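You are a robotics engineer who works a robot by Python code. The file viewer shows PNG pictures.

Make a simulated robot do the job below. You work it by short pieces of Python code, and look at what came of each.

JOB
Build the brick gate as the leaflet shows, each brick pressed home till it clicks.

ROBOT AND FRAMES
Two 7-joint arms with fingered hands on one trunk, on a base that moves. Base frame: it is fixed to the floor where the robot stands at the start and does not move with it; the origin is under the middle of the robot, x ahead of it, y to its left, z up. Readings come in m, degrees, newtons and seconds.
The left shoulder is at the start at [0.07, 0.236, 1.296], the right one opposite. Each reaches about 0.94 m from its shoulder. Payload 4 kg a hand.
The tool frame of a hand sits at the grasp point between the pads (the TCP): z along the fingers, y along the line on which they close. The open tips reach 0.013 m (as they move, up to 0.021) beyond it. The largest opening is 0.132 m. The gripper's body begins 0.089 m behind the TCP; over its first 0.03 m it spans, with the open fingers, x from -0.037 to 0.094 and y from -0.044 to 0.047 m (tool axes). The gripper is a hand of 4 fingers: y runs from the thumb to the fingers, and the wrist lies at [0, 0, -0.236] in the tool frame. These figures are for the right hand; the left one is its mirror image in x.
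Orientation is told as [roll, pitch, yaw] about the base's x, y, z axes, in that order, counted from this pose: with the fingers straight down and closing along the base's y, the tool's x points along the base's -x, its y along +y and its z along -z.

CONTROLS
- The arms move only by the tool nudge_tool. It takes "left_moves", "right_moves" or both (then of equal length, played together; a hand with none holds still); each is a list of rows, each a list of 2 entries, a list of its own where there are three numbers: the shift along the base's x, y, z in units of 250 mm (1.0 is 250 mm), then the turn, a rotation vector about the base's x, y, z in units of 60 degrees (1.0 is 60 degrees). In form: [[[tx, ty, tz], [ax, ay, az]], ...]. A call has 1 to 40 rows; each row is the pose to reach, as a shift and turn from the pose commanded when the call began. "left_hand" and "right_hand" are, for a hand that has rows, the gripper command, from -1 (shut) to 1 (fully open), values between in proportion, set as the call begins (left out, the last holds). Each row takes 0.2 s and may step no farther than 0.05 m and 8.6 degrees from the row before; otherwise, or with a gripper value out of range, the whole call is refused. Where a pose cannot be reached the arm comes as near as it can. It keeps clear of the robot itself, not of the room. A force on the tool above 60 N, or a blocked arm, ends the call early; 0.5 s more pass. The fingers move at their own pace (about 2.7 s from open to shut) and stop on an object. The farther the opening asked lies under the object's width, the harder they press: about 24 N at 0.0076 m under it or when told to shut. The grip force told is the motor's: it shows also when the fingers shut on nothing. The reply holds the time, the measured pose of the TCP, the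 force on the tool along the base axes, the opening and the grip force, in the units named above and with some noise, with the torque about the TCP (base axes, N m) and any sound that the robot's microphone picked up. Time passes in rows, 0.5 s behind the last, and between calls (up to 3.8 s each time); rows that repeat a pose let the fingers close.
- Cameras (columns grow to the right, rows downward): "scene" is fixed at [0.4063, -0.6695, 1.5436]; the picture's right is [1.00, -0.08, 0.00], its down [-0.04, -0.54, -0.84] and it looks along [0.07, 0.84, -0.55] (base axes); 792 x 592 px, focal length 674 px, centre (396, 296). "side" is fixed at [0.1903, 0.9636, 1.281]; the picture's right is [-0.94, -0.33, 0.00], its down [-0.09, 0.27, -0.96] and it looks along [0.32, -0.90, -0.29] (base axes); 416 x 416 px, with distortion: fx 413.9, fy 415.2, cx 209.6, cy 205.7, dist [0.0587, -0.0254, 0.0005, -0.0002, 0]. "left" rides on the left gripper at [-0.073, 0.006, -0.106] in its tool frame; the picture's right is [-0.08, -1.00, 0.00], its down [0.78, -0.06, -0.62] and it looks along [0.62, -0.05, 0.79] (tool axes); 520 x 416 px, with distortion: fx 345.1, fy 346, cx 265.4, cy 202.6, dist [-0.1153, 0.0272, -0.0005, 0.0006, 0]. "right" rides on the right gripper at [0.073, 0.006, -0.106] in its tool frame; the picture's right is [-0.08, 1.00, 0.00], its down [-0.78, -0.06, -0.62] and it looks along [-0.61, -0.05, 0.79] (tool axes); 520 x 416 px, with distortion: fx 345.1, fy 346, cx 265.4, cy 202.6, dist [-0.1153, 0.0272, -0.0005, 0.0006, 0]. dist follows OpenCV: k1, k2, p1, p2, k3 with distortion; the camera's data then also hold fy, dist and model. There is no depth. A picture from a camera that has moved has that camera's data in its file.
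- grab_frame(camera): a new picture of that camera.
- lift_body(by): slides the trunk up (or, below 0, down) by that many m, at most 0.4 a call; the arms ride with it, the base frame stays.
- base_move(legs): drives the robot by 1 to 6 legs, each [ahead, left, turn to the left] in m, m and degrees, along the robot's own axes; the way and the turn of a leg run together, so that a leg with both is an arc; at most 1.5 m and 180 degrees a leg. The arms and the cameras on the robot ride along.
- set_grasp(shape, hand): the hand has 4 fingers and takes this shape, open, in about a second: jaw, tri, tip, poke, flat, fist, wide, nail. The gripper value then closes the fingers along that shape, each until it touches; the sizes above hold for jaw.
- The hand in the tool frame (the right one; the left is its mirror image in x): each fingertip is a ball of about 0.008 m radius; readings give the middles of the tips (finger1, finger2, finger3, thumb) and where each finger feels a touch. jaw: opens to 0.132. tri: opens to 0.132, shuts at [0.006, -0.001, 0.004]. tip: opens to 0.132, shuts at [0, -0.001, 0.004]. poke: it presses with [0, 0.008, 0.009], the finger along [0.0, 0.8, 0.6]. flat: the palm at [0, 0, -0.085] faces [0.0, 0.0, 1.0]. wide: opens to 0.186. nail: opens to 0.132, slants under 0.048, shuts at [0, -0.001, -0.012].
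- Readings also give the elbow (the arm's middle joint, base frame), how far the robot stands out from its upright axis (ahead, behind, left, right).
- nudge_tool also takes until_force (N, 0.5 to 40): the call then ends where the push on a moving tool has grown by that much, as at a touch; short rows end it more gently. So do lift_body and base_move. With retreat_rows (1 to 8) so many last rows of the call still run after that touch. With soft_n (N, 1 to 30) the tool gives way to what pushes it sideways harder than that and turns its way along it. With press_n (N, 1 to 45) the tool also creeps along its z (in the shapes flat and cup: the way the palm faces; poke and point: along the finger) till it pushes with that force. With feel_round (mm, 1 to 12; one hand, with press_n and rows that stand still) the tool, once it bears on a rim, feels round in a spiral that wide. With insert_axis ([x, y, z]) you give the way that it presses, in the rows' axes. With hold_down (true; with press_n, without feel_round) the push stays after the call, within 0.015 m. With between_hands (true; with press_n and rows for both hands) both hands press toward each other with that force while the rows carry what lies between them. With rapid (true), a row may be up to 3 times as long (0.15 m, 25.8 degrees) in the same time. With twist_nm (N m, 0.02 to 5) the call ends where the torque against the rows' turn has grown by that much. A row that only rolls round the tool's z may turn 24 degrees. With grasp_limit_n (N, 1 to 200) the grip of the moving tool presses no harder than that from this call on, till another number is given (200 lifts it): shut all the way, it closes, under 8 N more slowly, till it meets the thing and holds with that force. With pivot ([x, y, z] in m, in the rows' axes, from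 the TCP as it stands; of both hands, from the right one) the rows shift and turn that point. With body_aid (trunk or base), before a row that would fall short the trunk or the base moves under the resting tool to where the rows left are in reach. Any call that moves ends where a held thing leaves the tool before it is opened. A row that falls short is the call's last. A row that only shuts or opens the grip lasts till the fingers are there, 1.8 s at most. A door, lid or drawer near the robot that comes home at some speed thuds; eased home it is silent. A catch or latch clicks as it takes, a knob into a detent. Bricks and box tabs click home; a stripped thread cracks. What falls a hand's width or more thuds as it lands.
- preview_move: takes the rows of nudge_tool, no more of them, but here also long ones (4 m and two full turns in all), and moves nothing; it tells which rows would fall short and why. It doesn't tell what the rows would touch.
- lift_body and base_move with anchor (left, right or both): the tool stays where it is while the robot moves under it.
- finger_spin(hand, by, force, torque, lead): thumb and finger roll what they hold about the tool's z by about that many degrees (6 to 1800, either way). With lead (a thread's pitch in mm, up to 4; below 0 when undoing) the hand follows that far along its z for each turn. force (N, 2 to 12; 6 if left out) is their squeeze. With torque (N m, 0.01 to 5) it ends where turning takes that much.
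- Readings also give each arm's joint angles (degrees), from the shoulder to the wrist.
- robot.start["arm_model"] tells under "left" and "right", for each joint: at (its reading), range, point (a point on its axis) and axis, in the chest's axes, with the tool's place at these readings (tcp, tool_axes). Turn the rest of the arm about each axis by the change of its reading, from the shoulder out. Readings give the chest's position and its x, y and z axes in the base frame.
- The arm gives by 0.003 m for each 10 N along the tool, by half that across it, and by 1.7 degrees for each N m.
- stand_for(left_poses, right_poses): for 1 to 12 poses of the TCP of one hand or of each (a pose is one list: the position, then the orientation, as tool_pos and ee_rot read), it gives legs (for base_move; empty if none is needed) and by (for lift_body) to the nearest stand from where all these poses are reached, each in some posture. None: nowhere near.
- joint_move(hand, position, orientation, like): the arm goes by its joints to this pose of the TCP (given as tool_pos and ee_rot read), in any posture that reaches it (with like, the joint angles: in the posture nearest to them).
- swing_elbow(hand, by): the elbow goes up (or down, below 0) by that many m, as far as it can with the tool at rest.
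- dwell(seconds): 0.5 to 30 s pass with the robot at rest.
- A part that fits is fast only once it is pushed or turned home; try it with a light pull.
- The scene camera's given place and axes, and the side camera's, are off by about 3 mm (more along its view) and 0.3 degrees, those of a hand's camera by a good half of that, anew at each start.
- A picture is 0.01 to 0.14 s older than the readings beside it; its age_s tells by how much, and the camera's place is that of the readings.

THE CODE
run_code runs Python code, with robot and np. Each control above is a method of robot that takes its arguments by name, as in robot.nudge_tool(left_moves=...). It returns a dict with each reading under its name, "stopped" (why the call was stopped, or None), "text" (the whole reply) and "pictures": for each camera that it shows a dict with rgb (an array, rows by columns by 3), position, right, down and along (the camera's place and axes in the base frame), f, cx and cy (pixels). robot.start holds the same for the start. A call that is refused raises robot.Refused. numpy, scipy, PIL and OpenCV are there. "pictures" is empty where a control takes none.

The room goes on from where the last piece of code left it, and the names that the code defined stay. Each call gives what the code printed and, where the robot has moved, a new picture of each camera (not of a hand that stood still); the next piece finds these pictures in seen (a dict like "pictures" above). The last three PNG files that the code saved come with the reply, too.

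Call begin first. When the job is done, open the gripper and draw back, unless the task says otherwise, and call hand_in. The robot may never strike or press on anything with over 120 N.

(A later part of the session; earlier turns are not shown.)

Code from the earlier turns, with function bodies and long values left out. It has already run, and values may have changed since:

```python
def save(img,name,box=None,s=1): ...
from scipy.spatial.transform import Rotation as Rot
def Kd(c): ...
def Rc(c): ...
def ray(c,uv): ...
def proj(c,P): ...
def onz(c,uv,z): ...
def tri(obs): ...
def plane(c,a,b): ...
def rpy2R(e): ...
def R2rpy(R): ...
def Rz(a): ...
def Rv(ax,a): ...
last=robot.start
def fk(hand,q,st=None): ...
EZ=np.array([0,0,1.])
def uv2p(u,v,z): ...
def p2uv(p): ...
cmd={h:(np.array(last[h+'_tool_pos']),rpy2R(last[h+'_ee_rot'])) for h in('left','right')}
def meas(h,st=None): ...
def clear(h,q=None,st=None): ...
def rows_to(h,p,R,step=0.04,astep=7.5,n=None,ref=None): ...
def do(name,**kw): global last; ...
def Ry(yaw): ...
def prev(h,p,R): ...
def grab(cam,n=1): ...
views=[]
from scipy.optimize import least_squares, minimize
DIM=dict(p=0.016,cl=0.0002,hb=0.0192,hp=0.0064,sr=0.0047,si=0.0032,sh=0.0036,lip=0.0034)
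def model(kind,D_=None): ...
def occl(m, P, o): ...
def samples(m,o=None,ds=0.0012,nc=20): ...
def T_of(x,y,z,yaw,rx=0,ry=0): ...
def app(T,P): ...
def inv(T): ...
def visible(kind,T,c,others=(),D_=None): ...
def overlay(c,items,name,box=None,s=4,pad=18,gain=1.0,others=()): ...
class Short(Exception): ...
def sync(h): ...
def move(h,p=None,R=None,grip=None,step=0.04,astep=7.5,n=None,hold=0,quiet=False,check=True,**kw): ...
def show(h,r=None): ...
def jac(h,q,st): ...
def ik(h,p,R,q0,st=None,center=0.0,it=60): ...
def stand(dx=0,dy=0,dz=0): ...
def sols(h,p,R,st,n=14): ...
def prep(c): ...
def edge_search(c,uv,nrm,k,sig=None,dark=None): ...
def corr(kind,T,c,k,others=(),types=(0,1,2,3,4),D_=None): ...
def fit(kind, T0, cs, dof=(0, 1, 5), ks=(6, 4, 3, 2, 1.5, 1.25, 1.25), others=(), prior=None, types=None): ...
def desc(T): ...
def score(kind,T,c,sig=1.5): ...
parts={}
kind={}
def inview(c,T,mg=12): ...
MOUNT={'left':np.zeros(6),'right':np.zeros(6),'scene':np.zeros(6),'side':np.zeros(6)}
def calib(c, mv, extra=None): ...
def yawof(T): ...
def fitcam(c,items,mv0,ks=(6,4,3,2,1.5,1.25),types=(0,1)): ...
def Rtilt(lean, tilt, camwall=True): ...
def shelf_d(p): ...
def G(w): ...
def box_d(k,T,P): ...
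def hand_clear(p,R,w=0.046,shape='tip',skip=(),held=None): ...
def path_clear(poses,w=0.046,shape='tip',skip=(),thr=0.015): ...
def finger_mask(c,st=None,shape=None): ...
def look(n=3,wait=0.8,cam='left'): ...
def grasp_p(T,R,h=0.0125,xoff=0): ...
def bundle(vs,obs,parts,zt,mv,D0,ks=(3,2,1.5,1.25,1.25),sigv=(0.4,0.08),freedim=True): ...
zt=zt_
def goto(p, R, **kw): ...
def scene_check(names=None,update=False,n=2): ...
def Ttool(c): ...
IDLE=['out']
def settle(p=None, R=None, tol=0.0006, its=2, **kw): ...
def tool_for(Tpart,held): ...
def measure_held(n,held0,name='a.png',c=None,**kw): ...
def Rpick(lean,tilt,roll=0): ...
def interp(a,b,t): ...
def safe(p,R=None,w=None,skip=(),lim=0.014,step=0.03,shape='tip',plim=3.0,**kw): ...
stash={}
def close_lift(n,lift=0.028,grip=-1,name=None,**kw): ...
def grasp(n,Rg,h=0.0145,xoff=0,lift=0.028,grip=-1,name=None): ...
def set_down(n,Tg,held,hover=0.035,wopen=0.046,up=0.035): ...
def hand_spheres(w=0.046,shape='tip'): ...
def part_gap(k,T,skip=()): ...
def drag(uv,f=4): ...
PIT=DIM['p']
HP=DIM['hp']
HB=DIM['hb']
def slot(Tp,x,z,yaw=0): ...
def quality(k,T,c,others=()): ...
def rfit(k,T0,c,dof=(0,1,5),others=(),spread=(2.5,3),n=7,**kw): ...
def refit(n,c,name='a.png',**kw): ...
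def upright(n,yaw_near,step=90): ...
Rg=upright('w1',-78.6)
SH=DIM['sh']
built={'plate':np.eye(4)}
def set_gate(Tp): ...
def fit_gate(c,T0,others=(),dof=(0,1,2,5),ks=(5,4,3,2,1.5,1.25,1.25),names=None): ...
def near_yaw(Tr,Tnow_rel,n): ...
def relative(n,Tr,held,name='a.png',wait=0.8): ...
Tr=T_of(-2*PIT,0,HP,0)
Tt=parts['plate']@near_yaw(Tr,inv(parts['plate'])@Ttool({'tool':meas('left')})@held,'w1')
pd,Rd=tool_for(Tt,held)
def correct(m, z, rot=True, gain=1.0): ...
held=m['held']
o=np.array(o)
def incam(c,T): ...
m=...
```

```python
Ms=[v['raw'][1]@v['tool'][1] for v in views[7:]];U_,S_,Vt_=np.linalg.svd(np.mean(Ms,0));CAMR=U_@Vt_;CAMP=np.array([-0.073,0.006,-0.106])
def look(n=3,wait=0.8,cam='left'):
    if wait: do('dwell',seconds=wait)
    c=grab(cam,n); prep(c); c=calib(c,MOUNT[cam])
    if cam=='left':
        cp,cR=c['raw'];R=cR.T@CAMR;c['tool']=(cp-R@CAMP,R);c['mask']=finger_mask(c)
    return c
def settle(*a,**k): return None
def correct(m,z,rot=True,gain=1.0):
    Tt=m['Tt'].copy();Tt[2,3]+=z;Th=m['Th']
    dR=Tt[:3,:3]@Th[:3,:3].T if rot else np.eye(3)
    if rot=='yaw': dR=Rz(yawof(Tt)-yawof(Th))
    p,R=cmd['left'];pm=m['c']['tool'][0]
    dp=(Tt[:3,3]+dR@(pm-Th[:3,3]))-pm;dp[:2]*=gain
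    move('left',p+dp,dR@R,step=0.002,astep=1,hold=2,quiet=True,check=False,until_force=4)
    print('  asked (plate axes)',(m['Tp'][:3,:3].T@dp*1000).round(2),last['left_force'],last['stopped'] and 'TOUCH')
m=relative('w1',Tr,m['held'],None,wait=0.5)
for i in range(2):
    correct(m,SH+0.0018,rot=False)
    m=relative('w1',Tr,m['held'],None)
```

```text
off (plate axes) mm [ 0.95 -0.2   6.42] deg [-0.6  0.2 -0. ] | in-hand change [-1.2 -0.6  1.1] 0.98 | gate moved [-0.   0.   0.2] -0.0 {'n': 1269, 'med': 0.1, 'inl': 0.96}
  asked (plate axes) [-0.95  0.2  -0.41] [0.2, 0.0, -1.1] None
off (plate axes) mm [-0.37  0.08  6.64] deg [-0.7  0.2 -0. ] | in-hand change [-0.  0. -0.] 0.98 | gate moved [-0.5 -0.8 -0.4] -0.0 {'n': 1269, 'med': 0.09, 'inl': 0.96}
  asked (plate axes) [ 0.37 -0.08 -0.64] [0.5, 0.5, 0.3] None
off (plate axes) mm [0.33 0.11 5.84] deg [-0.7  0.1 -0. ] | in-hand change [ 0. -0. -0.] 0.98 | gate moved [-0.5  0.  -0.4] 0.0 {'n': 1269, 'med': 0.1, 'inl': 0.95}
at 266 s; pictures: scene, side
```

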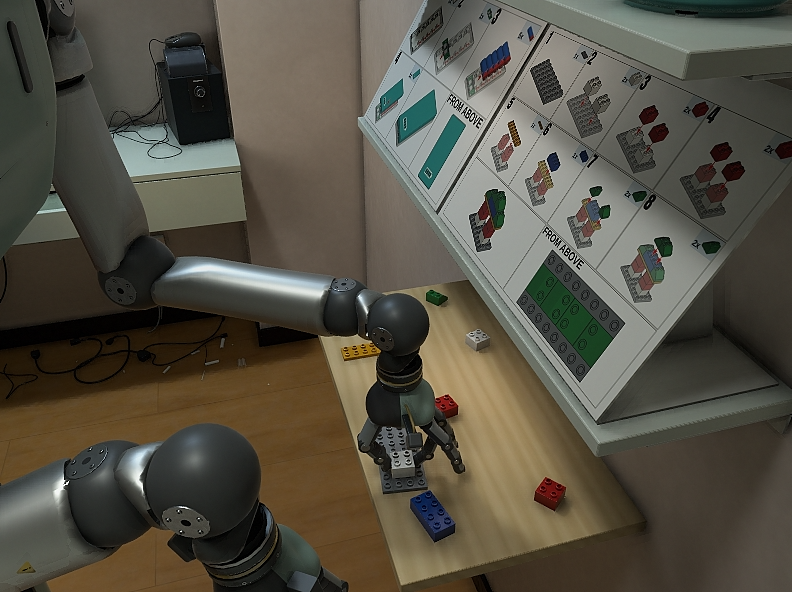

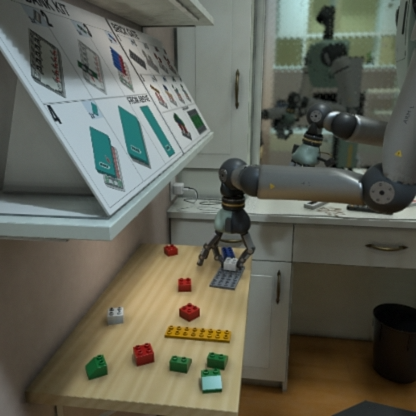

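```python
def rel(d,**kw):
    return move('left',cmd['left'][0]+np.array(d,float),check=False,**kw)
def sounds(r): return [l for l in r['text'].split('\n') if not any(l.startswith(k) for k in('time_s','left_','right_','trunk travel','robot x','stands out','chest','left joints allow','right joints allow'))]
d=-m['Tp'][:3,:3]@np.r_[m['off'][:2]*0.5,0]/1000
r=rel(d+[0,0,-0.008],step=0.0006,until_force=4)
m=relative('w1',Tr,m['held']);print(last['left_mean force'],last.get('left_touch'))
```

```text
left t 268.4 pos [0.466, 0.0022, 0.8264] rot [1.4, -0.3, -86.9] F [0.8, 0.6, 0.3] w 0.0276 gf 24.7 stop stopped in row 8 (left hand): the force on the tool changed by as much as was asked; the commanded pose now lies on the row's line, as far along as the tool got
   >> ["stopped in row 8 (left hand): the force on the tool changed by as much as was asked; the commanded pose now lies on the row's line, as far along as the tool got"]
   err mm [-0.3 -0.1  6.9] deg [ 0.1 -0.   0.3] q [7.0, -1.9, -15.9, 84.3, -20.9, -90.1, 38.8] {'j6': 0.055, 'j5': 0.097, 'fore': 0.117, 'body': 0.077, 'cam': 0.171}
off (plate axes) mm [0.12 0.03 3.24] deg [-0.6 -0.3  0.1] | in-hand change [0.1 0.  0. ] 0.99 | gate moved [ 0.  -0.6 -1.4] -0.2 {'n': 1287, 'med': 0.1, 'inl': 0.96}
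[0.32, 0.03, 0.51] [None, [0.0001, 0.0164, 0.004], None, [-0.0001, -0.0153, 0.0027]]
at 269 s; pictures: scene, side, a.png
```

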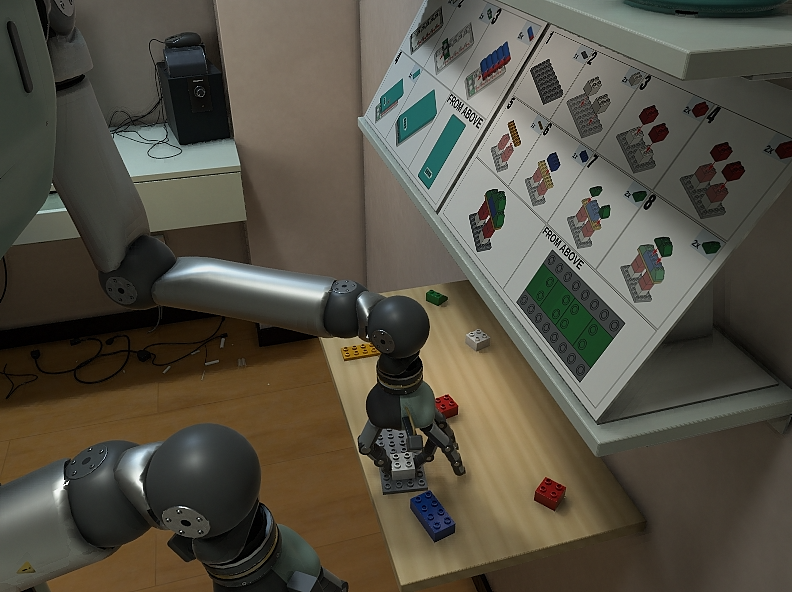

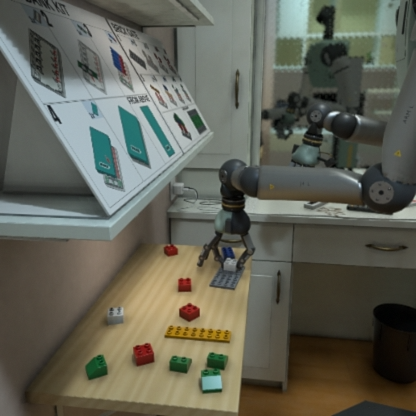

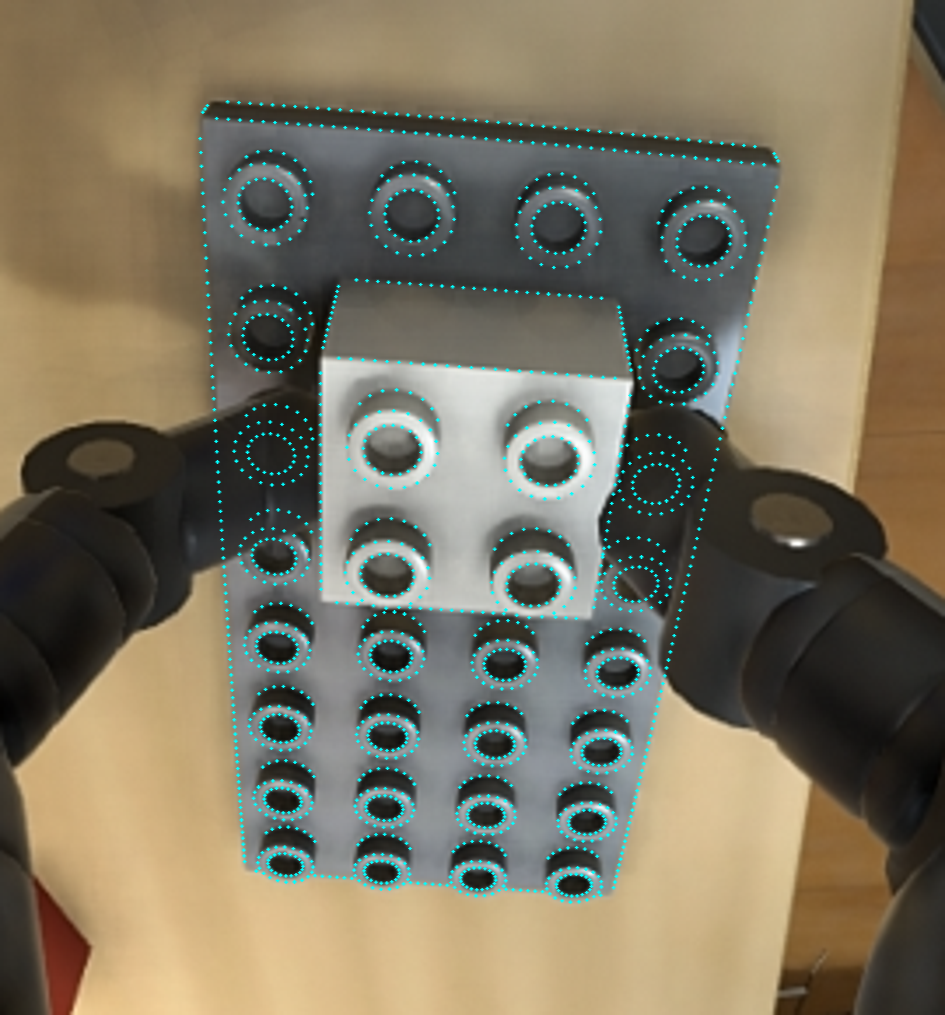

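```python
r=rel([0,0,-0.010],step=0.0007,until_force=15)
m=relative('w1',Tr,m['held']);print(last['left_mean force'],last.get('left_touch'),sounds(last))
```

```text
left t 272.1 pos [0.4666, 0.0032, 0.8251] rot [1.2, -0.2, -86.9] F [0.6, -0.5, 2.2] w 0.0276 gf 24.1 stop stopped in row 11 (left hand): the force on the tool changed by as much as was asked; the commanded pose now lies on the row's line, as far along as the tool got
   >> ["stopped in row 11 (left hand): the force on the tool changed by as much as was asked; the commanded pose now lies on the row's line, as far along as the tool got"]
   err mm [0.6 1.  8.7] deg [ 0.1  0.2 -0. ] q [6.9, -1.9, -15.7, 84.4, -20.9, -90.1, 38.6] {'j6': 0.055, 'j5': 0.097, 'fore': 0.117, 'body': 0.077, 'cam': 0.171}
off (plate axes) mm [2.51 0.39 1.13] deg [-0.5 -0.3 -0.1] | in-hand change [ 0.1 -0.1 -0.1] 0.97 | gate moved [ 0.5 -1.   2.1] 0.2 {'n': 1113, 'med': 0.2, 'inl': 0.78}
[0.4, 0.06, 2.19] [None, [-0.0005, 0.0165, 0.0042], None, [0.0004, -0.0144, 0.0035]] []
at 273 s; pictures: scene, side, a.png
```

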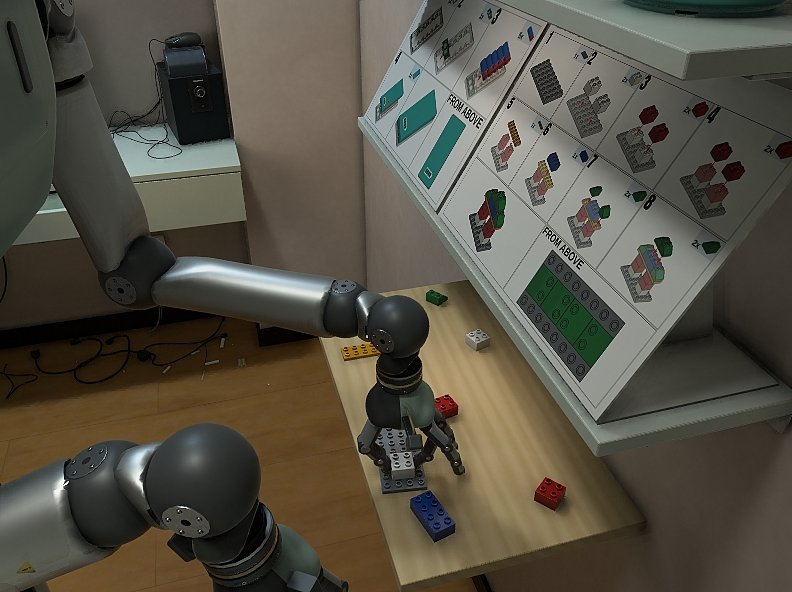

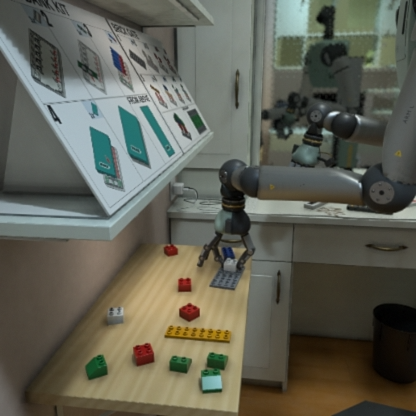

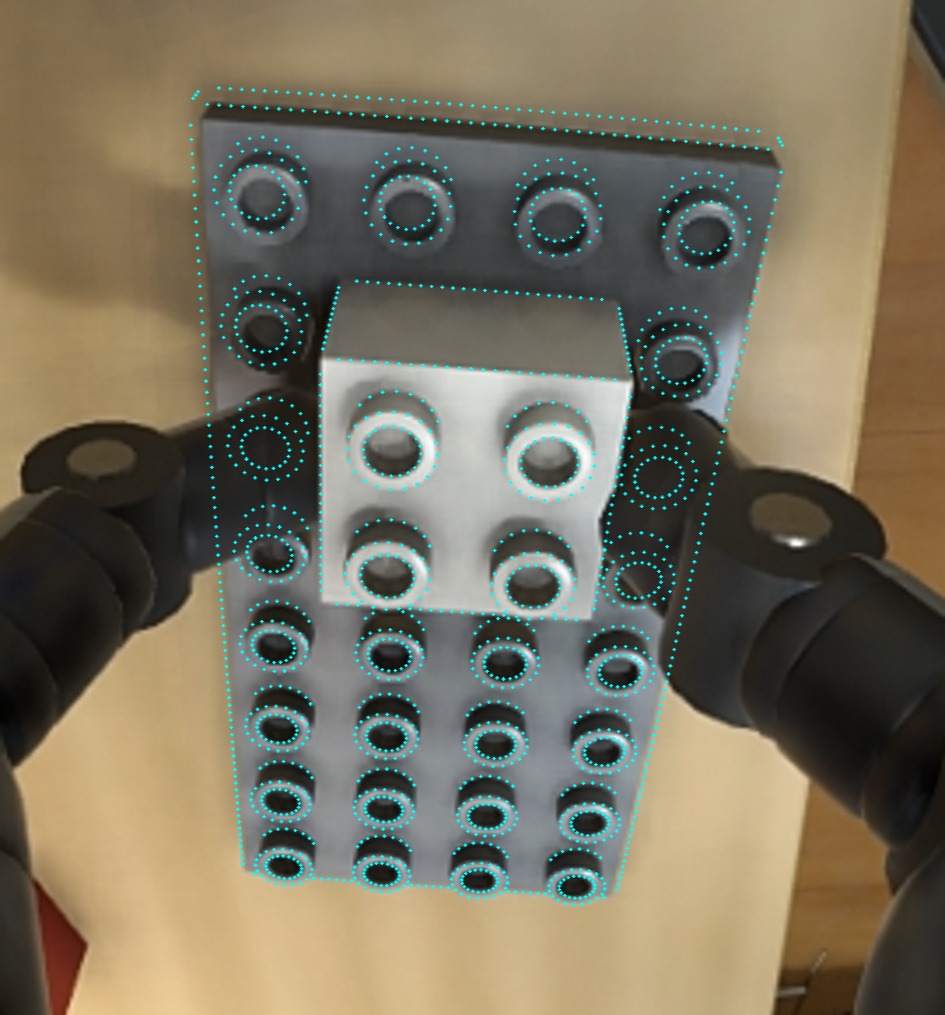

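```python
_fit_gate=fit_gate
def gate_quality(c,T,others=(),names=None):
    return sum(quality(kind[n],T@built[n],c,list(others)+[(kind[k],T@built[k]) for k in built if k!=n]) for n in (names or built))
def fit_gate(c,T0,others=(),dof=(0,1,2,5),names=None,nstart=5,**kw):
    best=None;v=Rc(c)[1].copy();v[2]=0;v/=np.linalg.norm(v);w=np.cross(EZ,v)
    for i,dv in enumerate([0*v,v*1.6,-v*1.6,w*1.6,-w*1.6,v*3.2,-v*3.2][:nstart+2]):
        T=T0.copy();T[:3,3]+=dv/1000
        T,inf=_fit_gate(c,T,others,(0,1,5),ks=(4,3,2),names=names)
        T,inf=_fit_gate(c,T,others,dof,ks=(2,1.5,1.25,1.25),names=names);q=gate_quality(c,T,others,names)
        if best is None or q>best[0]: best=(q,T,inf)
        if best[2]['inl']>0.92 and best[2]['med']<=0.13: break
    return best[1],best[2]
m=relative('w1',Tr,m['held'],None,wait=0)
r=rel([0,0,-0.016],step=0.0008,until_force=28)
m=relative('w1',Tr,m['held']);print(last['left_mean force'],last.get('left_touch'),sounds(last))
```

```text
off (plate axes) mm [0.16 0.07 3.14] deg [-0.5 -0.3  0.2] | in-hand change [-0. -0. -0.] 0.98 | gate moved [-0.3  2.3  0.1] -0.3 {'n': 1288, 'med': 0.1, 'inl': 0.96}
left t 277.5 pos [0.4671, 0.0017, 0.8242] rot [0.9, -0.2, -86.9] F [1.0, -1.4, 2.6] w 0.0306 gf 23.3 stop stopped in row 20 (left hand): the force on the tool changed by as much as was asked; the commanded pose now lies on the row's line, as far along as the tool got
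   >> ["stopped in row 20 (left hand): the force on the tool changed by as much as was asked; the commanded pose now lies on the row's line, as far along as the tool got"]
   err mm [ 0.5 -1.5 15.1] deg [-0.   0.3 -0. ] q [7.4, -2.1, -15.8, 83.4, -20.6, -90.2, 38.4] {'j6': 0.054, 'j5': 0.095, 'fore': 0.116, 'body': 0.077, 'cam': 0.173}
off (plate axes) mm [0.16 0.04 2.52] deg [ 1.8 -0.9  0.1] | in-hand change [-0.   0.1 -0.9] 0.98 | gate moved [ 1.5 -2.4  0.2] -0.0 {'n': 1295, 'med': 0.1, 'inl': 0.97}
[0.88, -0.09, 4.44] [None, [0.0004, 0.0167, 0.0038], None, [-0.0001, -0.0166, 0.0031]] []
at 278 s; pictures: scene, side, a.png
```

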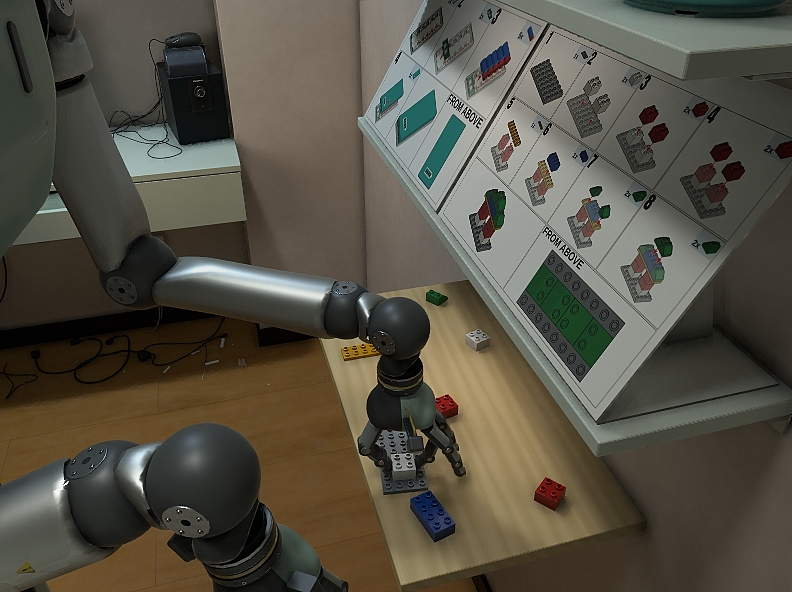

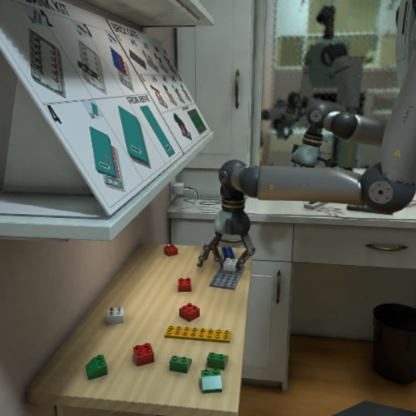

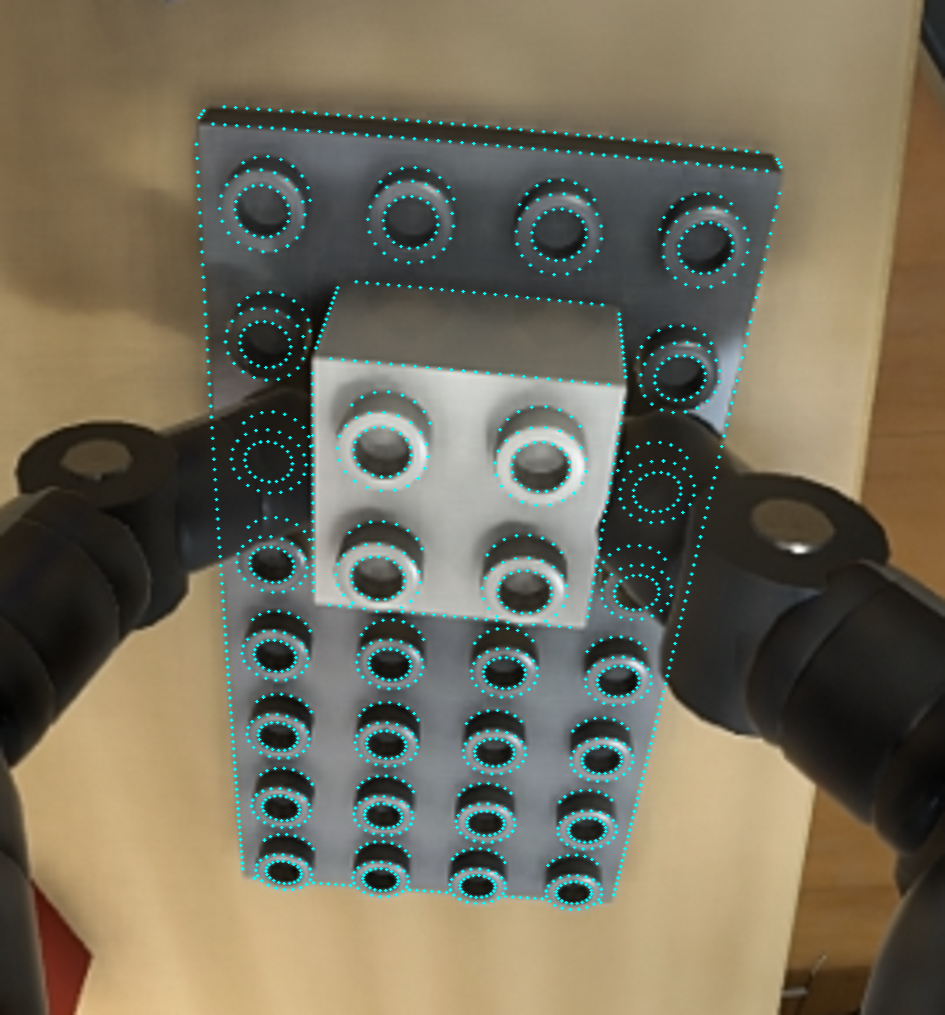

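```python
r=rel([0,0,0.001],quiet=True)
r=move('left',grip=G(0.042),hold=4,quiet=True);print(r['left_force'],sounds(r))
rel([0,0,0.03],step=0.008,quiet=True)
def seat_check(n,Tr,name='a.png',z0=0.001,c=None):
    c=c or look();Tp,inf2=fit_gate(c,parts['plate'],[(kind[n],parts['plate']@Tr)] if n not in built else [],names=[k for k in built if k!=n])
    best=None
    for dz in (0,0.0015,0.003):
        T0=Tp@Tr;T0[2,3]+=dz;oth=[(kind[k],Tp@built[k]) for k in built if k!=n]
        T,inf=fit(kind[n],T0,[c],dof=(2,3,4),ks=(3,2,1.5,1.25,1.25),others=oth);q=quality(kind[n],T,c,oth)
        if best is None or q>best[0]: best=(q,T,inf)
    T=best[1];T6,inf6=fit(kind[n],T,[c],dof=range(6),ks=(1.5,1.25),others=oth)
    for T_,tag in((T,'z,tilt only'),(T6,'free')):
        print(n,tag,'off mm',(Tp[:3,:3].T@(T_[:3,3]-(Tp@Tr)[:3,3])*1000).round(2),'deg',np.degrees(Rot.from_matrix(Tp[:3,:3].T@T_[:3,:3]@(Tp@Tr)[:3,:3].T@Tp[:3,:3]).as_rotvec()).round(1),end=' | ')
    print(best[2]['inl'],'gate',desc(Tp),inf2)
    if name: overlay(c,[(kind[n],Tp@Tr)]+[(kind[k],Tp@built[k]) for k in built if k!=n],name,s=None,pad=25)
    Tp2=Tp.copy();Tp2[2,3]=zt;set_gate(Tp2)
    return dict(c=c,Tp=Tp,T=T)
s_=seat_check('w1',Tr)
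r=move('left',grip=-1,hold=8,quiet=True);print(r['left_fingertips'],r['left_gripper_width'],r['left_gripper_force'])
```

```text
[-0.4, 0.1, 1.3] []
w1 z,tilt only off mm [0.   0.   2.85] deg [ 1.7 -0.7  0. ] | w1 free off mm [-0.09  0.01  2.95] deg [ 1.7 -0.6 -0. ] | 0.95 gate xyz 0.4672 0.0318 0.7986  rpy 0.0 0.0 93.1  uv 0.199 0.057 {'n': 1491, 'med': 0.1, 'inl': 0.93}
[[-0.0235, 0.0775, 0.0033], [0.0004, 0.0044, 0.0051], [0.0224, 0.0785, 0.0029], [0.0002, -0.0069, 0.0027]] 0.0 24.1
at 287 s; pictures: scene, left, side, a.png
```

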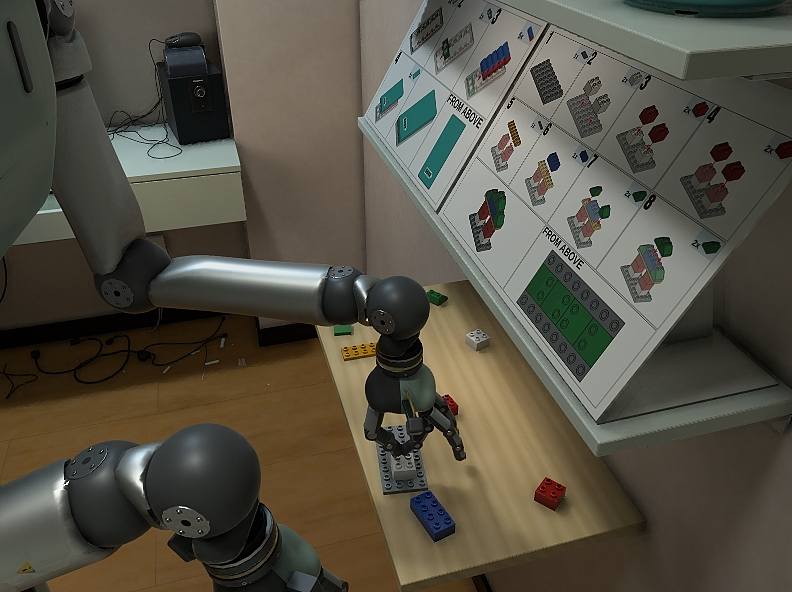

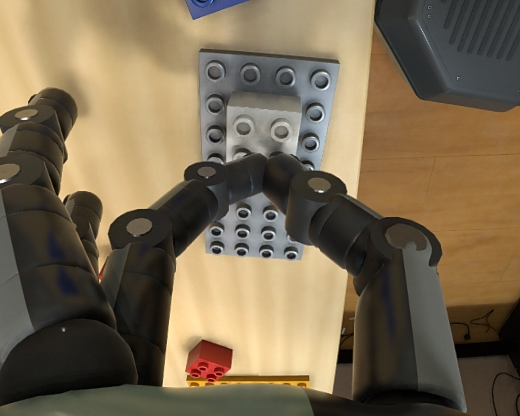

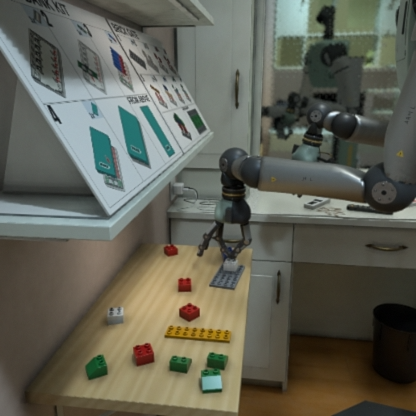

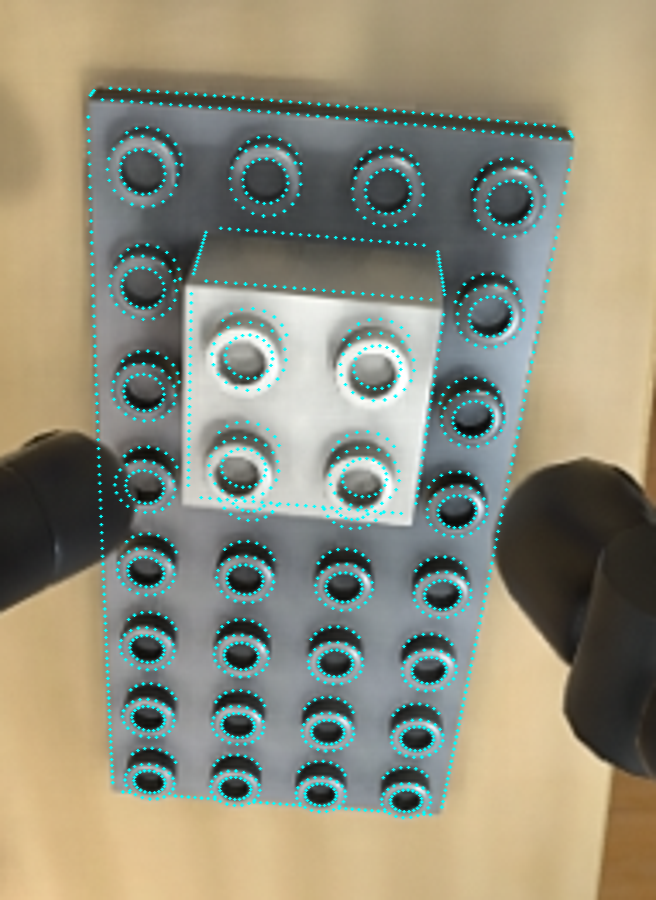

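```python
def over(Tpoint,c,tip=np.array([0,-0.001,0.0135]),dz=0.004):
    pm,Rm=c['tool'];d=Tpoint+[0,0,dz]-(pm+Rm@tip);return d
top=app(s_['Tp']@Tr,np.array([0,0,HB+SH+0.003]))
d=over(top,s_['c']);print(d)
rel(d,step=0.005,quiet=True)
r=rel([0,0,-0.012],step=0.001,until_force=3);print(r.get('left_touch'),r['left_fingertips'][1::2]);z0=meas('left')[0][2]
r=rel([0,0,-0.022],step=0.0008,until_force=38);print(r.get('left_touch'),r['left_fingertips'][1::2],meas('left')[0][2]-z0)
```

```text
[ 0.0026 -0.0022 -0.0053]
left t 288.8 pos [0.4692, -0.0012, 0.8466] rot [1.2, -0.3, -87.0] F [0.5, 0.0, -0.9] w 0.0 gf 23.9 stop stopped in row 5 (left hand): the force on the tool changed by as much as was asked; the commanded pose now lies on the row's line, as far along as the tool got
   >> ["stopped in row 5 (left hand): the force on the tool changed by as much as was asked; the commanded pose now lies on the row's line, as far along as the tool got"]
   err mm [-0.5 -0.7  8.7] deg [-0.1 -0.3 -0.1] q [7.0, -3.0, -15.1, 87.2, -20.7, -93.5, 37.8] {'j6': 0.046, 'j5': 0.091, 'fore': 0.113, 'body': 0.062, 'cam': 0.153}
None [[0.0004, 0.0044, 0.0051], [-0.0003, -0.0075, 0.002]]
left t 295.3 pos [0.47, -0.002, 0.8432] rot [1.3, -0.3, -87.0] F [0.6, -0.2, 4.7] w 0.0 gf 23.8 stop stopped in row 28 (left hand): the force on the tool changed by as much as was asked; the commanded pose now lies on the row's line, as far along as the tool got
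   >> ['heard: click', "stopped in row 28 (left hand): the force on the tool changed by as much as was asked; the commanded pose now lies on the row's line, as far along as the tool got"]
   err mm [ 0.8 -0.8 18.6] deg [ 0.  -0.1  0. ] q [7.3, -2.9, -15.3, 86.3, -20.3, -92.7, 37.7] {'j6': 0.046, 'j5': 0.091, 'fore': 0.113, 'body': 0.063, 'cam': 0.155}
None [[0.0004, 0.0044, 0.0051], [-0.0003, -0.0075, 0.002]] -0.0034000000000000696
at 295 s; pictures: scene, left, side
```

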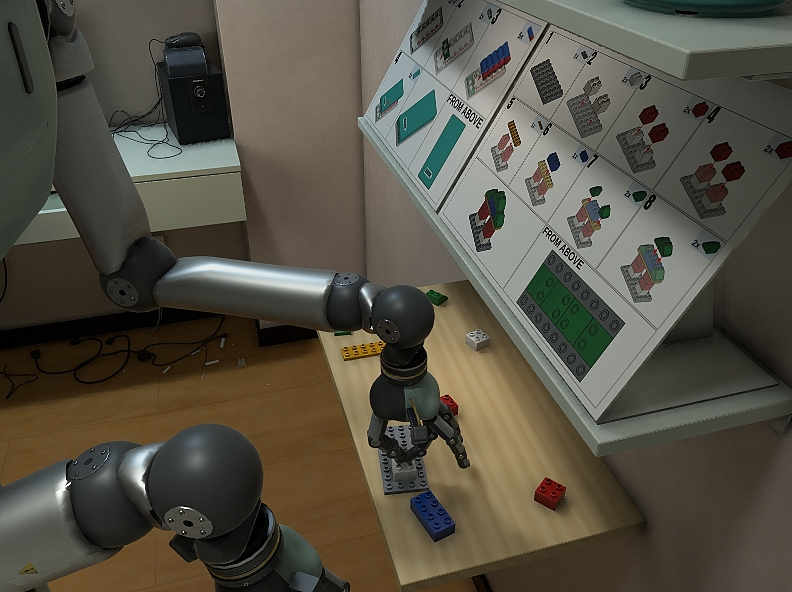

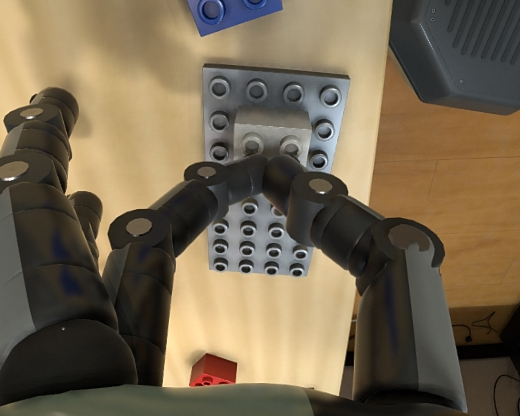

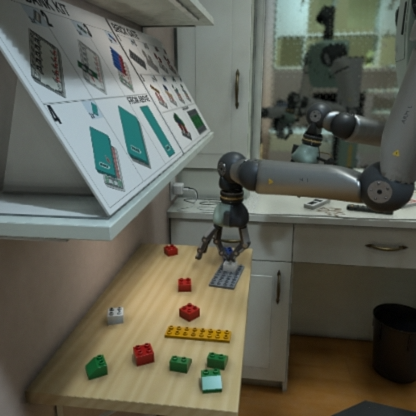

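```python
rel([0,0,0.016],step=0.004,quiet=True)
move('left',grip=G(0.046),hold=6,quiet=True)
s_=seat_check('w1',Tr)
built['w1']=Tr.copy();set_gate(parts['plate'])
```

```text
w1 z,tilt only off mm [0.   0.   0.27] deg [ 0.1 -0.1  0. ] | w1 free off mm [0.01 0.03 0.25] deg [ 0.1 -0.1  0. ] | 0.96 gate xyz 0.4678 0.0316 0.8012  rpy 0.0 0.0 93.1  uv 0.198 0.057 {'n': 1522, 'med': 0.1, 'inl': 0.93}
at 300 s; pictures: scene, left, side, a.png
```

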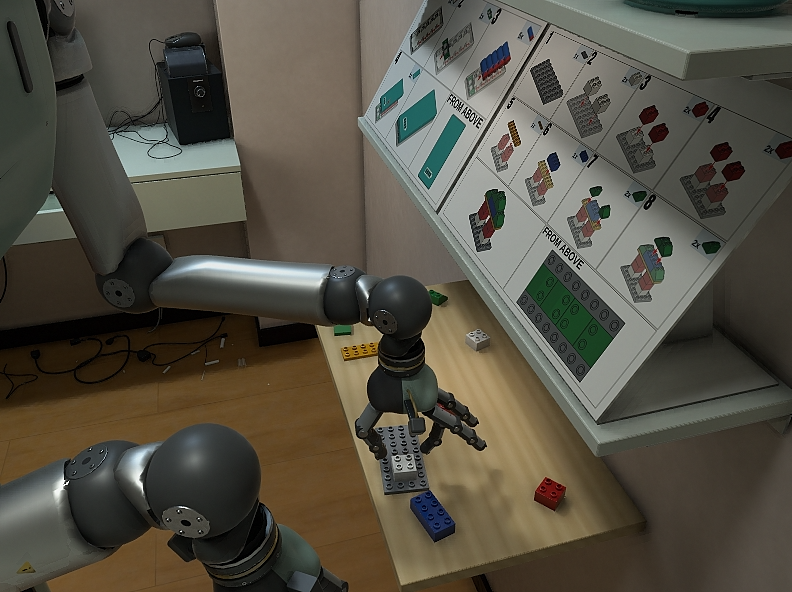

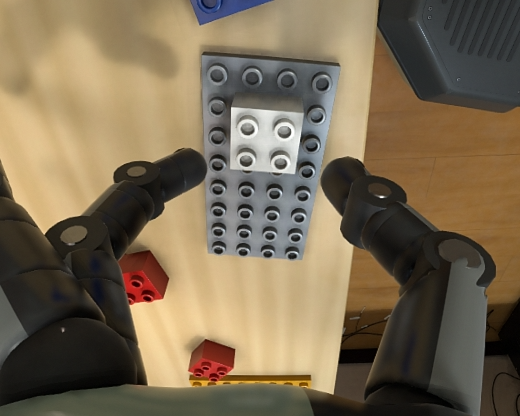

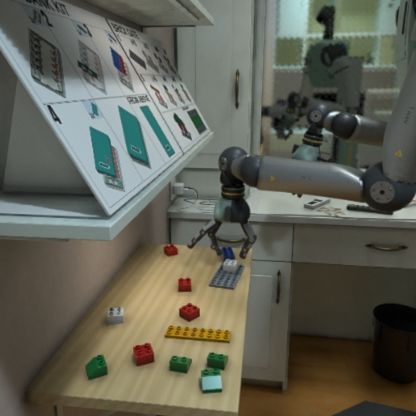

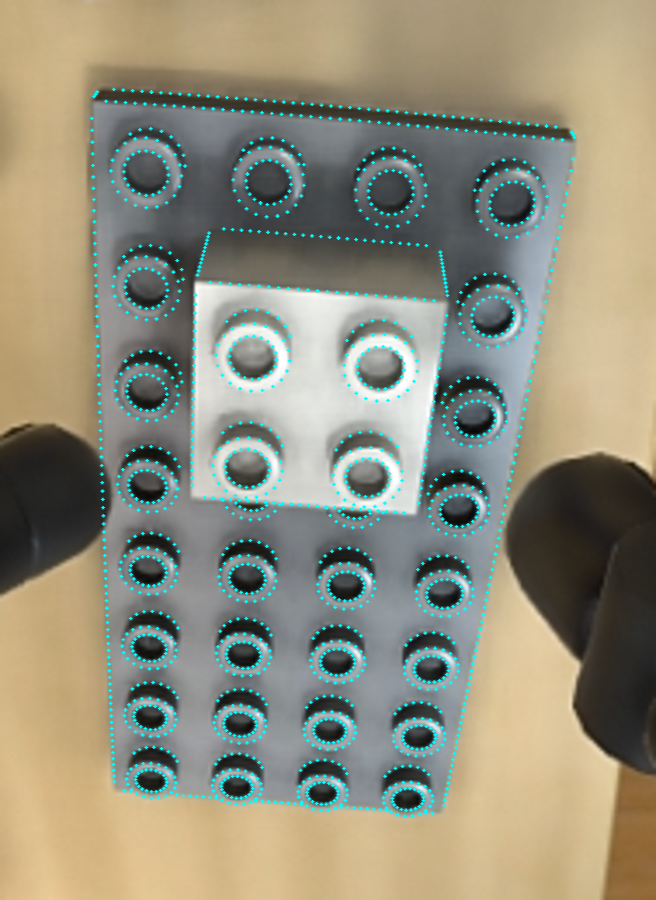

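```python
HB=0.0192;DIM['hb']=0.0191
IDLE[0]='out'
safe(uv2p(0.20,0.05,0.875))
safe(uv2p(0.30,0.07,0.87),Rtilt(195,22))
Rg=Rpick(180+yawof(parts['w2']),31,5);pg=grasp_p(parts['w2'],Rg,h=0.0152)
safe(uv2p(0.37,0.15,0.855),Rg)
safe(uv2p(0.41,0.215,0.843),Rg)
safe(pg+[0,0,0.02],Rg,skip=('w2',))
c=look();refit('w2',c,name=None)
```

```text
at [0.2009 0.0483 0.871 ] q [  4.  -4.  -9.  95. -22. -98.  33.] clear 0.046 j6 {}
at [0.3025 0.0684 0.8672] q [ -9.   8. -16. 107.  28. -75.  94.] clear 0.087 cam {}
at [0.3696 0.151  0.8518] q [  1.  12. -20.  92.  40. -66.  99.] clear 0.064 j6 {}
at [0.4132 0.2134 0.8401] q [  8.   9.  -8.  80.  25. -61. 101.] clear 0.027 j6 {}
at [0.428  0.2627 0.8344] q [ 16.   8.  -4.  68.  20. -57. 101.] clear 0.024 j6 {}
w2 xyz 0.6294 0.3005 0.7995  rpy 0.0 0.0 29.4  uv 0.430 0.269 moved [2.3 1.5 0. ] -0.1 {'n': 289, 'med': 0.13, 'inl': 0.94, 'q': 131}
at 309 s; pictures: scene, left, side
```

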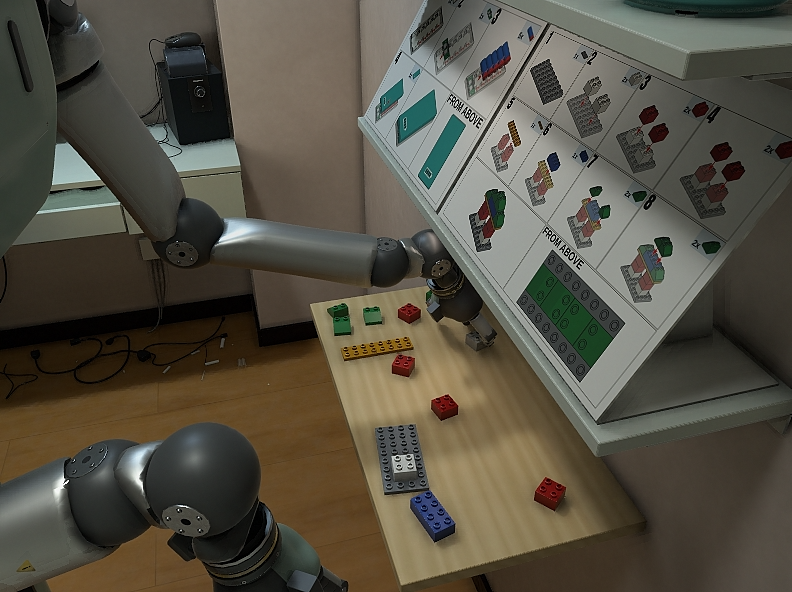

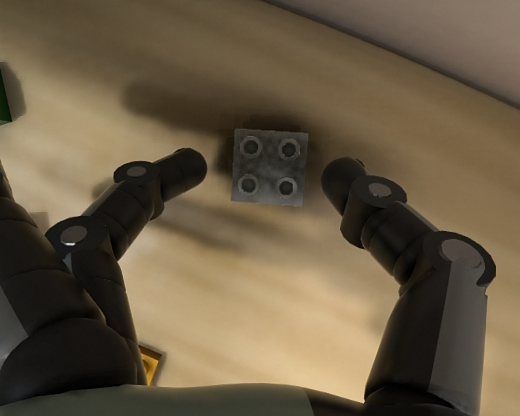

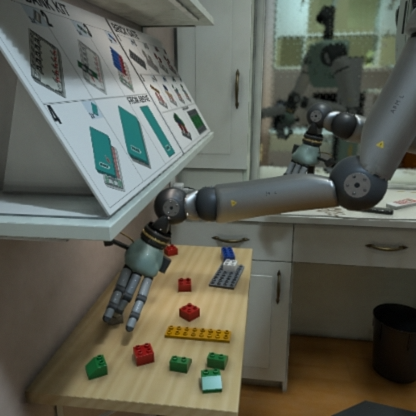

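```python
_look=look
def look(n=3,wait=0.8,cam='left'):
    c=_look(n,wait,cam)
    if cam=='left': cmd['left']=(c['tool'][0].copy(),c['tool'][1].copy())
    return c
def close_lift(n,lift=0.028,grip=-1,name=None,**kw):
    h0=inv(Ttool({'tool':cmd['left']}))@parts[n]
    r=move('left',grip=grip,hold=6,quiet=True,**kw);print('w',r['left_gripper_width'],'gf',r['left_gripper_force'],'F',r['left_force'],r.get('left_touch'))
    move('left',cmd['left'][0]+[0,0,lift],step=0.007,quiet=True)
    stash[n]=parts.pop(n)
    return measure_held(n,h0,name)[0]
def grasp(n,Rg,h=0.0145,xoff=0,lift=0.028,grip=-1,name=None):
    pg=grasp_p(parts[n],Rg,h=h,xoff=xoff);IDLE[0]='in'
    pc=path_clear([cmd['left'],(pg,Rg)],w=last['left_gripper_width'],skip=(n,),shape='jaw' if last['left_shape']=='jaw' else 'tip');print('grasp clearance',pc)
    if any(v<1 for k,v in pc.items() if k!='table'): raise Short('no room')
    move('left',pg+[0,0,0.006],Rg,step=0.005,quiet=True,until_force=4,check=False)
    r=move('left',pg,Rg,step=0.0015,until_force=4,quiet=True)
    if r['stopped']:
        print('touch',meas('left')[0][2]-pg[2],r.get('left_touch'))
        if meas('left')[0][2]-pg[2]>0.003: raise Short('touch on the way down')
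    return close_lift(n,lift,grip,name)
cmd['left']=c['tool']
held=grasp('w2',Rg,h=0.0152,lift=0.012)
Tg=T_of(*uv2p(0.331,0.047,zt),11.4);pd,Rd=tool_for(Tg,held)
safe(uv2p(0.36,0.205,0.835))
safe(uv2p(0.345,0.18,0.853),Rd)
c=set_down('w2',Tg,held)
```

```text
grasp clearance {'table': 1.5}
w 0.0278 gf 24.4 F [0.9, -1.0, 1.9] [None, [0.0002, 0.0145, 0.0038], None, [0.001, -0.0191, 0.0042]]
held w2 xyz 0.6286 0.3020 0.8107  rpy 3.6 0.6 29.1  uv 0.431 0.268 {'n': 157, 'med': 0.09, 'inl': 0.9} in tool [ 8.9  0.9 15.6] change [ 1.1  1.2 -1.4] [-2.8  0.7  2.2]
at [0.3592 0.2041 0.8353] q [  9.   7. -17.  78.  34. -62. 101.] clear 0.037 j6 {'table': 12.1}
at [0.3441 0.179  0.8537] q [ -1.   4.  -2.  92.   9. -61.  95.] clear 0.05 j6 {}
set-down clearance {'yel': 8.7, 'table': -4.0}
at [0.331  0.0432 0.8507] q [-21.   8. -13. 110.  22. -58.  94.] clear 0.119 cam {'r3': 8.1}
touch at [-0.8 -0.5  3.2] [0.5, -0.1, 0.6] True
0.0467 [0.6, -0.1, 0.0]
w2 xyz 0.4331 0.1575 0.7995  rpy 0.0 0.0 12.4  uv 0.329 0.048 moved [ 1.5 -2.2  0. ] 1.0 {'n': 286, 'med': 0.15, 'inl': 0.92, 'q': 156}
at 329 s; pictures: scene, left, side
```

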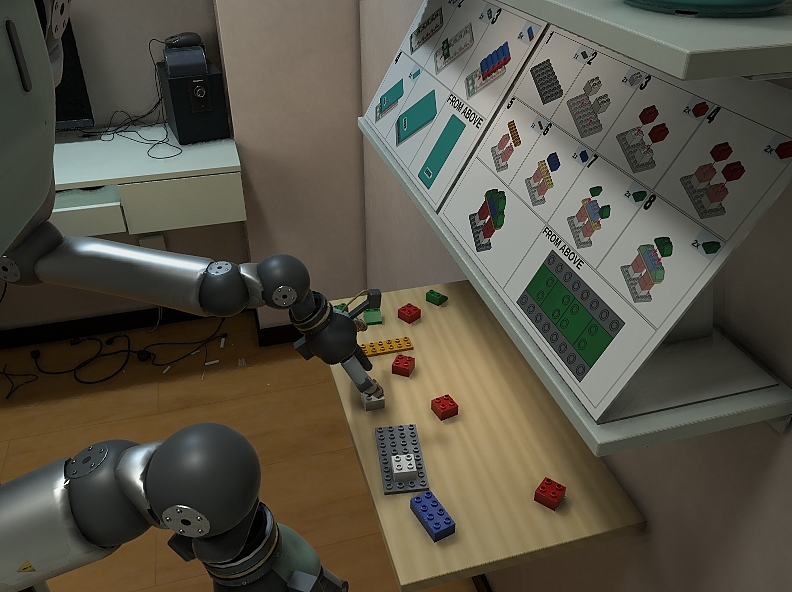

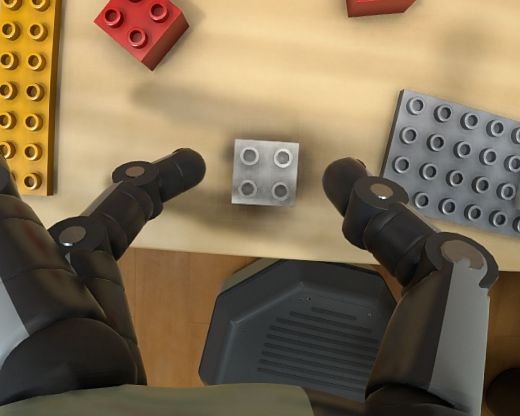

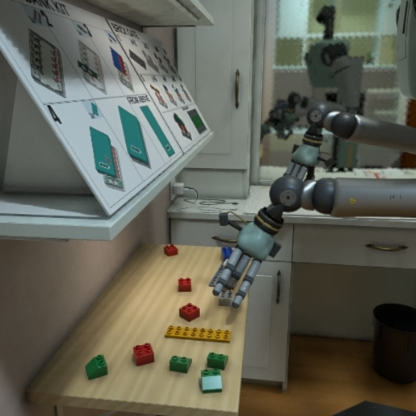

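```python
def pick_upright(n,h=0.015,xoff=0,yaw_near=-80,lift=0.035,step=90,w=0.046):
    IDLE[0]='out'
    Rg=upright(n,yaw_near,step);pg=grasp_p(parts[n],Rg,h=h,xoff=xoff)
    safe(pg+[0,0,0.04],Rg)
    move('left',pg+[0,0,0.02],Rg,grip=G(w),step=0.01,quiet=True)
    c=look();refit(n,c,name=None)
    return grasp(n,upright(n,yaw_near,step),h=h,xoff=xoff,lift=lift)
def align(n,Tr,held,tol=0.35,zh=0.002,name='a.png',its=5,hover=0.022):
    Tt=parts['plate']@near_yaw(Tr,inv(parts['plate'])@Ttool({'tool':cmd['left']})@held,n)
    pd,Rd=tool_for(Tt,held);IDLE[0]='in'
    print('seat clearance',path_clear([(pd+[0,0,hover],Rd),(pd+[0,0,0.003],Rd)],w=0.042))
    if cmd['left'][0][2]<pd[2]+hover: safe(np.r_[cmd['left'][0][:2],pd[2]+hover])
    safe(np.r_[pd[:2],max(pd[2]+hover,cmd['left'][0][2])],Rd)
    move('left',pd+[0,0,SH+0.006],Rd,step=0.005,quiet=True,until_force=4,check=False)
    m=relative(n,Tr,held,None)
    correct(m,SH+zh,gain=0.8)
    for i in range(its):
        m=relative(n,Tr,m['held'],None)
        if np.abs(m['off'][:2]).max()<tol and abs(m['ang'][2])<0.5: break
        correct(m,SH+zh,rot='yaw' if abs(m['ang'][2])>0.3 else False,gain=0.65)
    if name: overlay(m['c'],[(kind[n],m['Th'])]+[(kind[k],m['Tp']@built[k]) for k in built],name,s=3,box=(130,30,400,340))
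    return m
def engage(n,Tr,m,f=4,name='a.png'):
    d=-m['Tp'][:3,:3]@np.r_[m['off'][:2]*0.5,0]/1000
    r=rel(d+[0,0,-0.009],step=0.0006,until_force=f,quiet=True);print('stop',bool(r['stopped']),r['left_force'],sounds(r)[:1])
    return relative(n,Tr,m['held'],name)
held=pick_upright('w2')
Tr=T_of(2*PIT,0,HP,0)
m=align('w2',Tr,held)
```

```text
at [0.3287 0.0462 0.8577] q [   3.   -8.   19.   96.  -53. -100.   44.] clear 0.044 j6 {}
w2 xyz 0.4319 0.1564 0.7995  rpy 0.0 0.0 12.4  uv 0.328 0.047 moved [-1.2 -1.2  0. ] -0.1 {'n': 333, 'med': 0.12, 'inl': 0.93, 'q': 185}
grasp clearance {'r2': 6.7, 'r3': 12.5, 'table': 6.5}
w 0.0272 gf 24.2 F [-0.2, -0.3, 0.0] [None, [0.0001, 0.0151, 0.0048], None, [-0.0002, -0.0157, 0.0022]]
held w2 xyz 0.4289 0.1556 0.8351  rpy 0.4 0.9 12.3  uv 0.327 0.043 {'n': 285, 'med': 0.11, 'inl': 0.97} in tool [ 0.7 -0.5 18.2] change [ 0.7 -1.5 -0.8] [0.9 0.  0.2]
seat clearance {'r2': 9.2, 'plate': 3.6}
at [0.2284 0.0641 0.8524] q [  8.  -5.   2.  87. -53. -96.  54.] clear 0.032 j6 {}
off (plate axes) mm [-0.7  -1.53  9.57] deg [0.2 0.4 0.1] | in-hand change [-0.3 -0.1 -0.3] 0.94 | gate moved [-0.7 -0.3 -1.1] 0.1 {'n': 800, 'med': 0.14, 'inl': 0.91}
  asked (plate axes) [ 0.46  1.28 -3.36] [-0.5, -0.1, -0.2] None
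off (plate axes) mm [-0.06 -1.28  7.76] deg [ 0.1 -0.2  0.1] | in-hand change [0. 0. 0.] 0.95 | gate moved [0.1 0.5 0. ] -0.0 {'n': 785, 'med': 0.13, 'inl': 0.93}
  asked (plate axes) [ 0.04  0.83 -1.55] [-0.1, -1.0, -0.3] None
off (plate axes) mm [-0.27  0.41  5.54] deg [ 0.1 -0.1  0.2] | in-hand change [-0.  0. -0.] 0.97 | gate moved [-1.4  0.3  0.2] 0.0 {'n': 797, 'med': 0.13, 'inl': 0.93}
  asked (plate axes) [ 0.17 -0.27  0.67] [-0.7, 0.4, -0.5] None
off (plate axes) mm [ 0.37 -0.64  6.87] deg [ 0.1 -0.2  0.1] | in-hand change [-0.   0.  -0.1] 0.94 | gate moved [ 1.5 -0.5 -0.9] -0.0 {'n': 785, 'med': 0.13, 'inl': 0.92}
  asked (plate axes) [-0.24  0.42 -0.66] [0.0, 0.1, -0.9] None
off (plate axes) mm [ 0.2  -0.52  6.06] deg [ 0.1 -0.1  0.1] | in-hand change [ 0.  0. -0.] 0.95 | gate moved [-0.3  0.3  0.9] -0.0 {'n': 799, 'med': 0.12, 'inl': 0.93}
  asked (plate axes) [-0.13  0.34  0.15] [0.5, 0.1, -0.3] None
off (plate axes) mm [-0.01 -0.38  5.31] deg [ 0.1 -0.   0.1] | in-hand change [-0. -0. -0.] 0.95 | gate moved [-0.3 -0.4 -0.7] 0.1 {'n': 805, 'med': 0.14, 'inl': 0.91}
  asked (plate axes) [0.   0.25 0.9 ] [1.1, -1.0, 1.0] None
at 354 s; pictures: scene, left, side, a.png
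```

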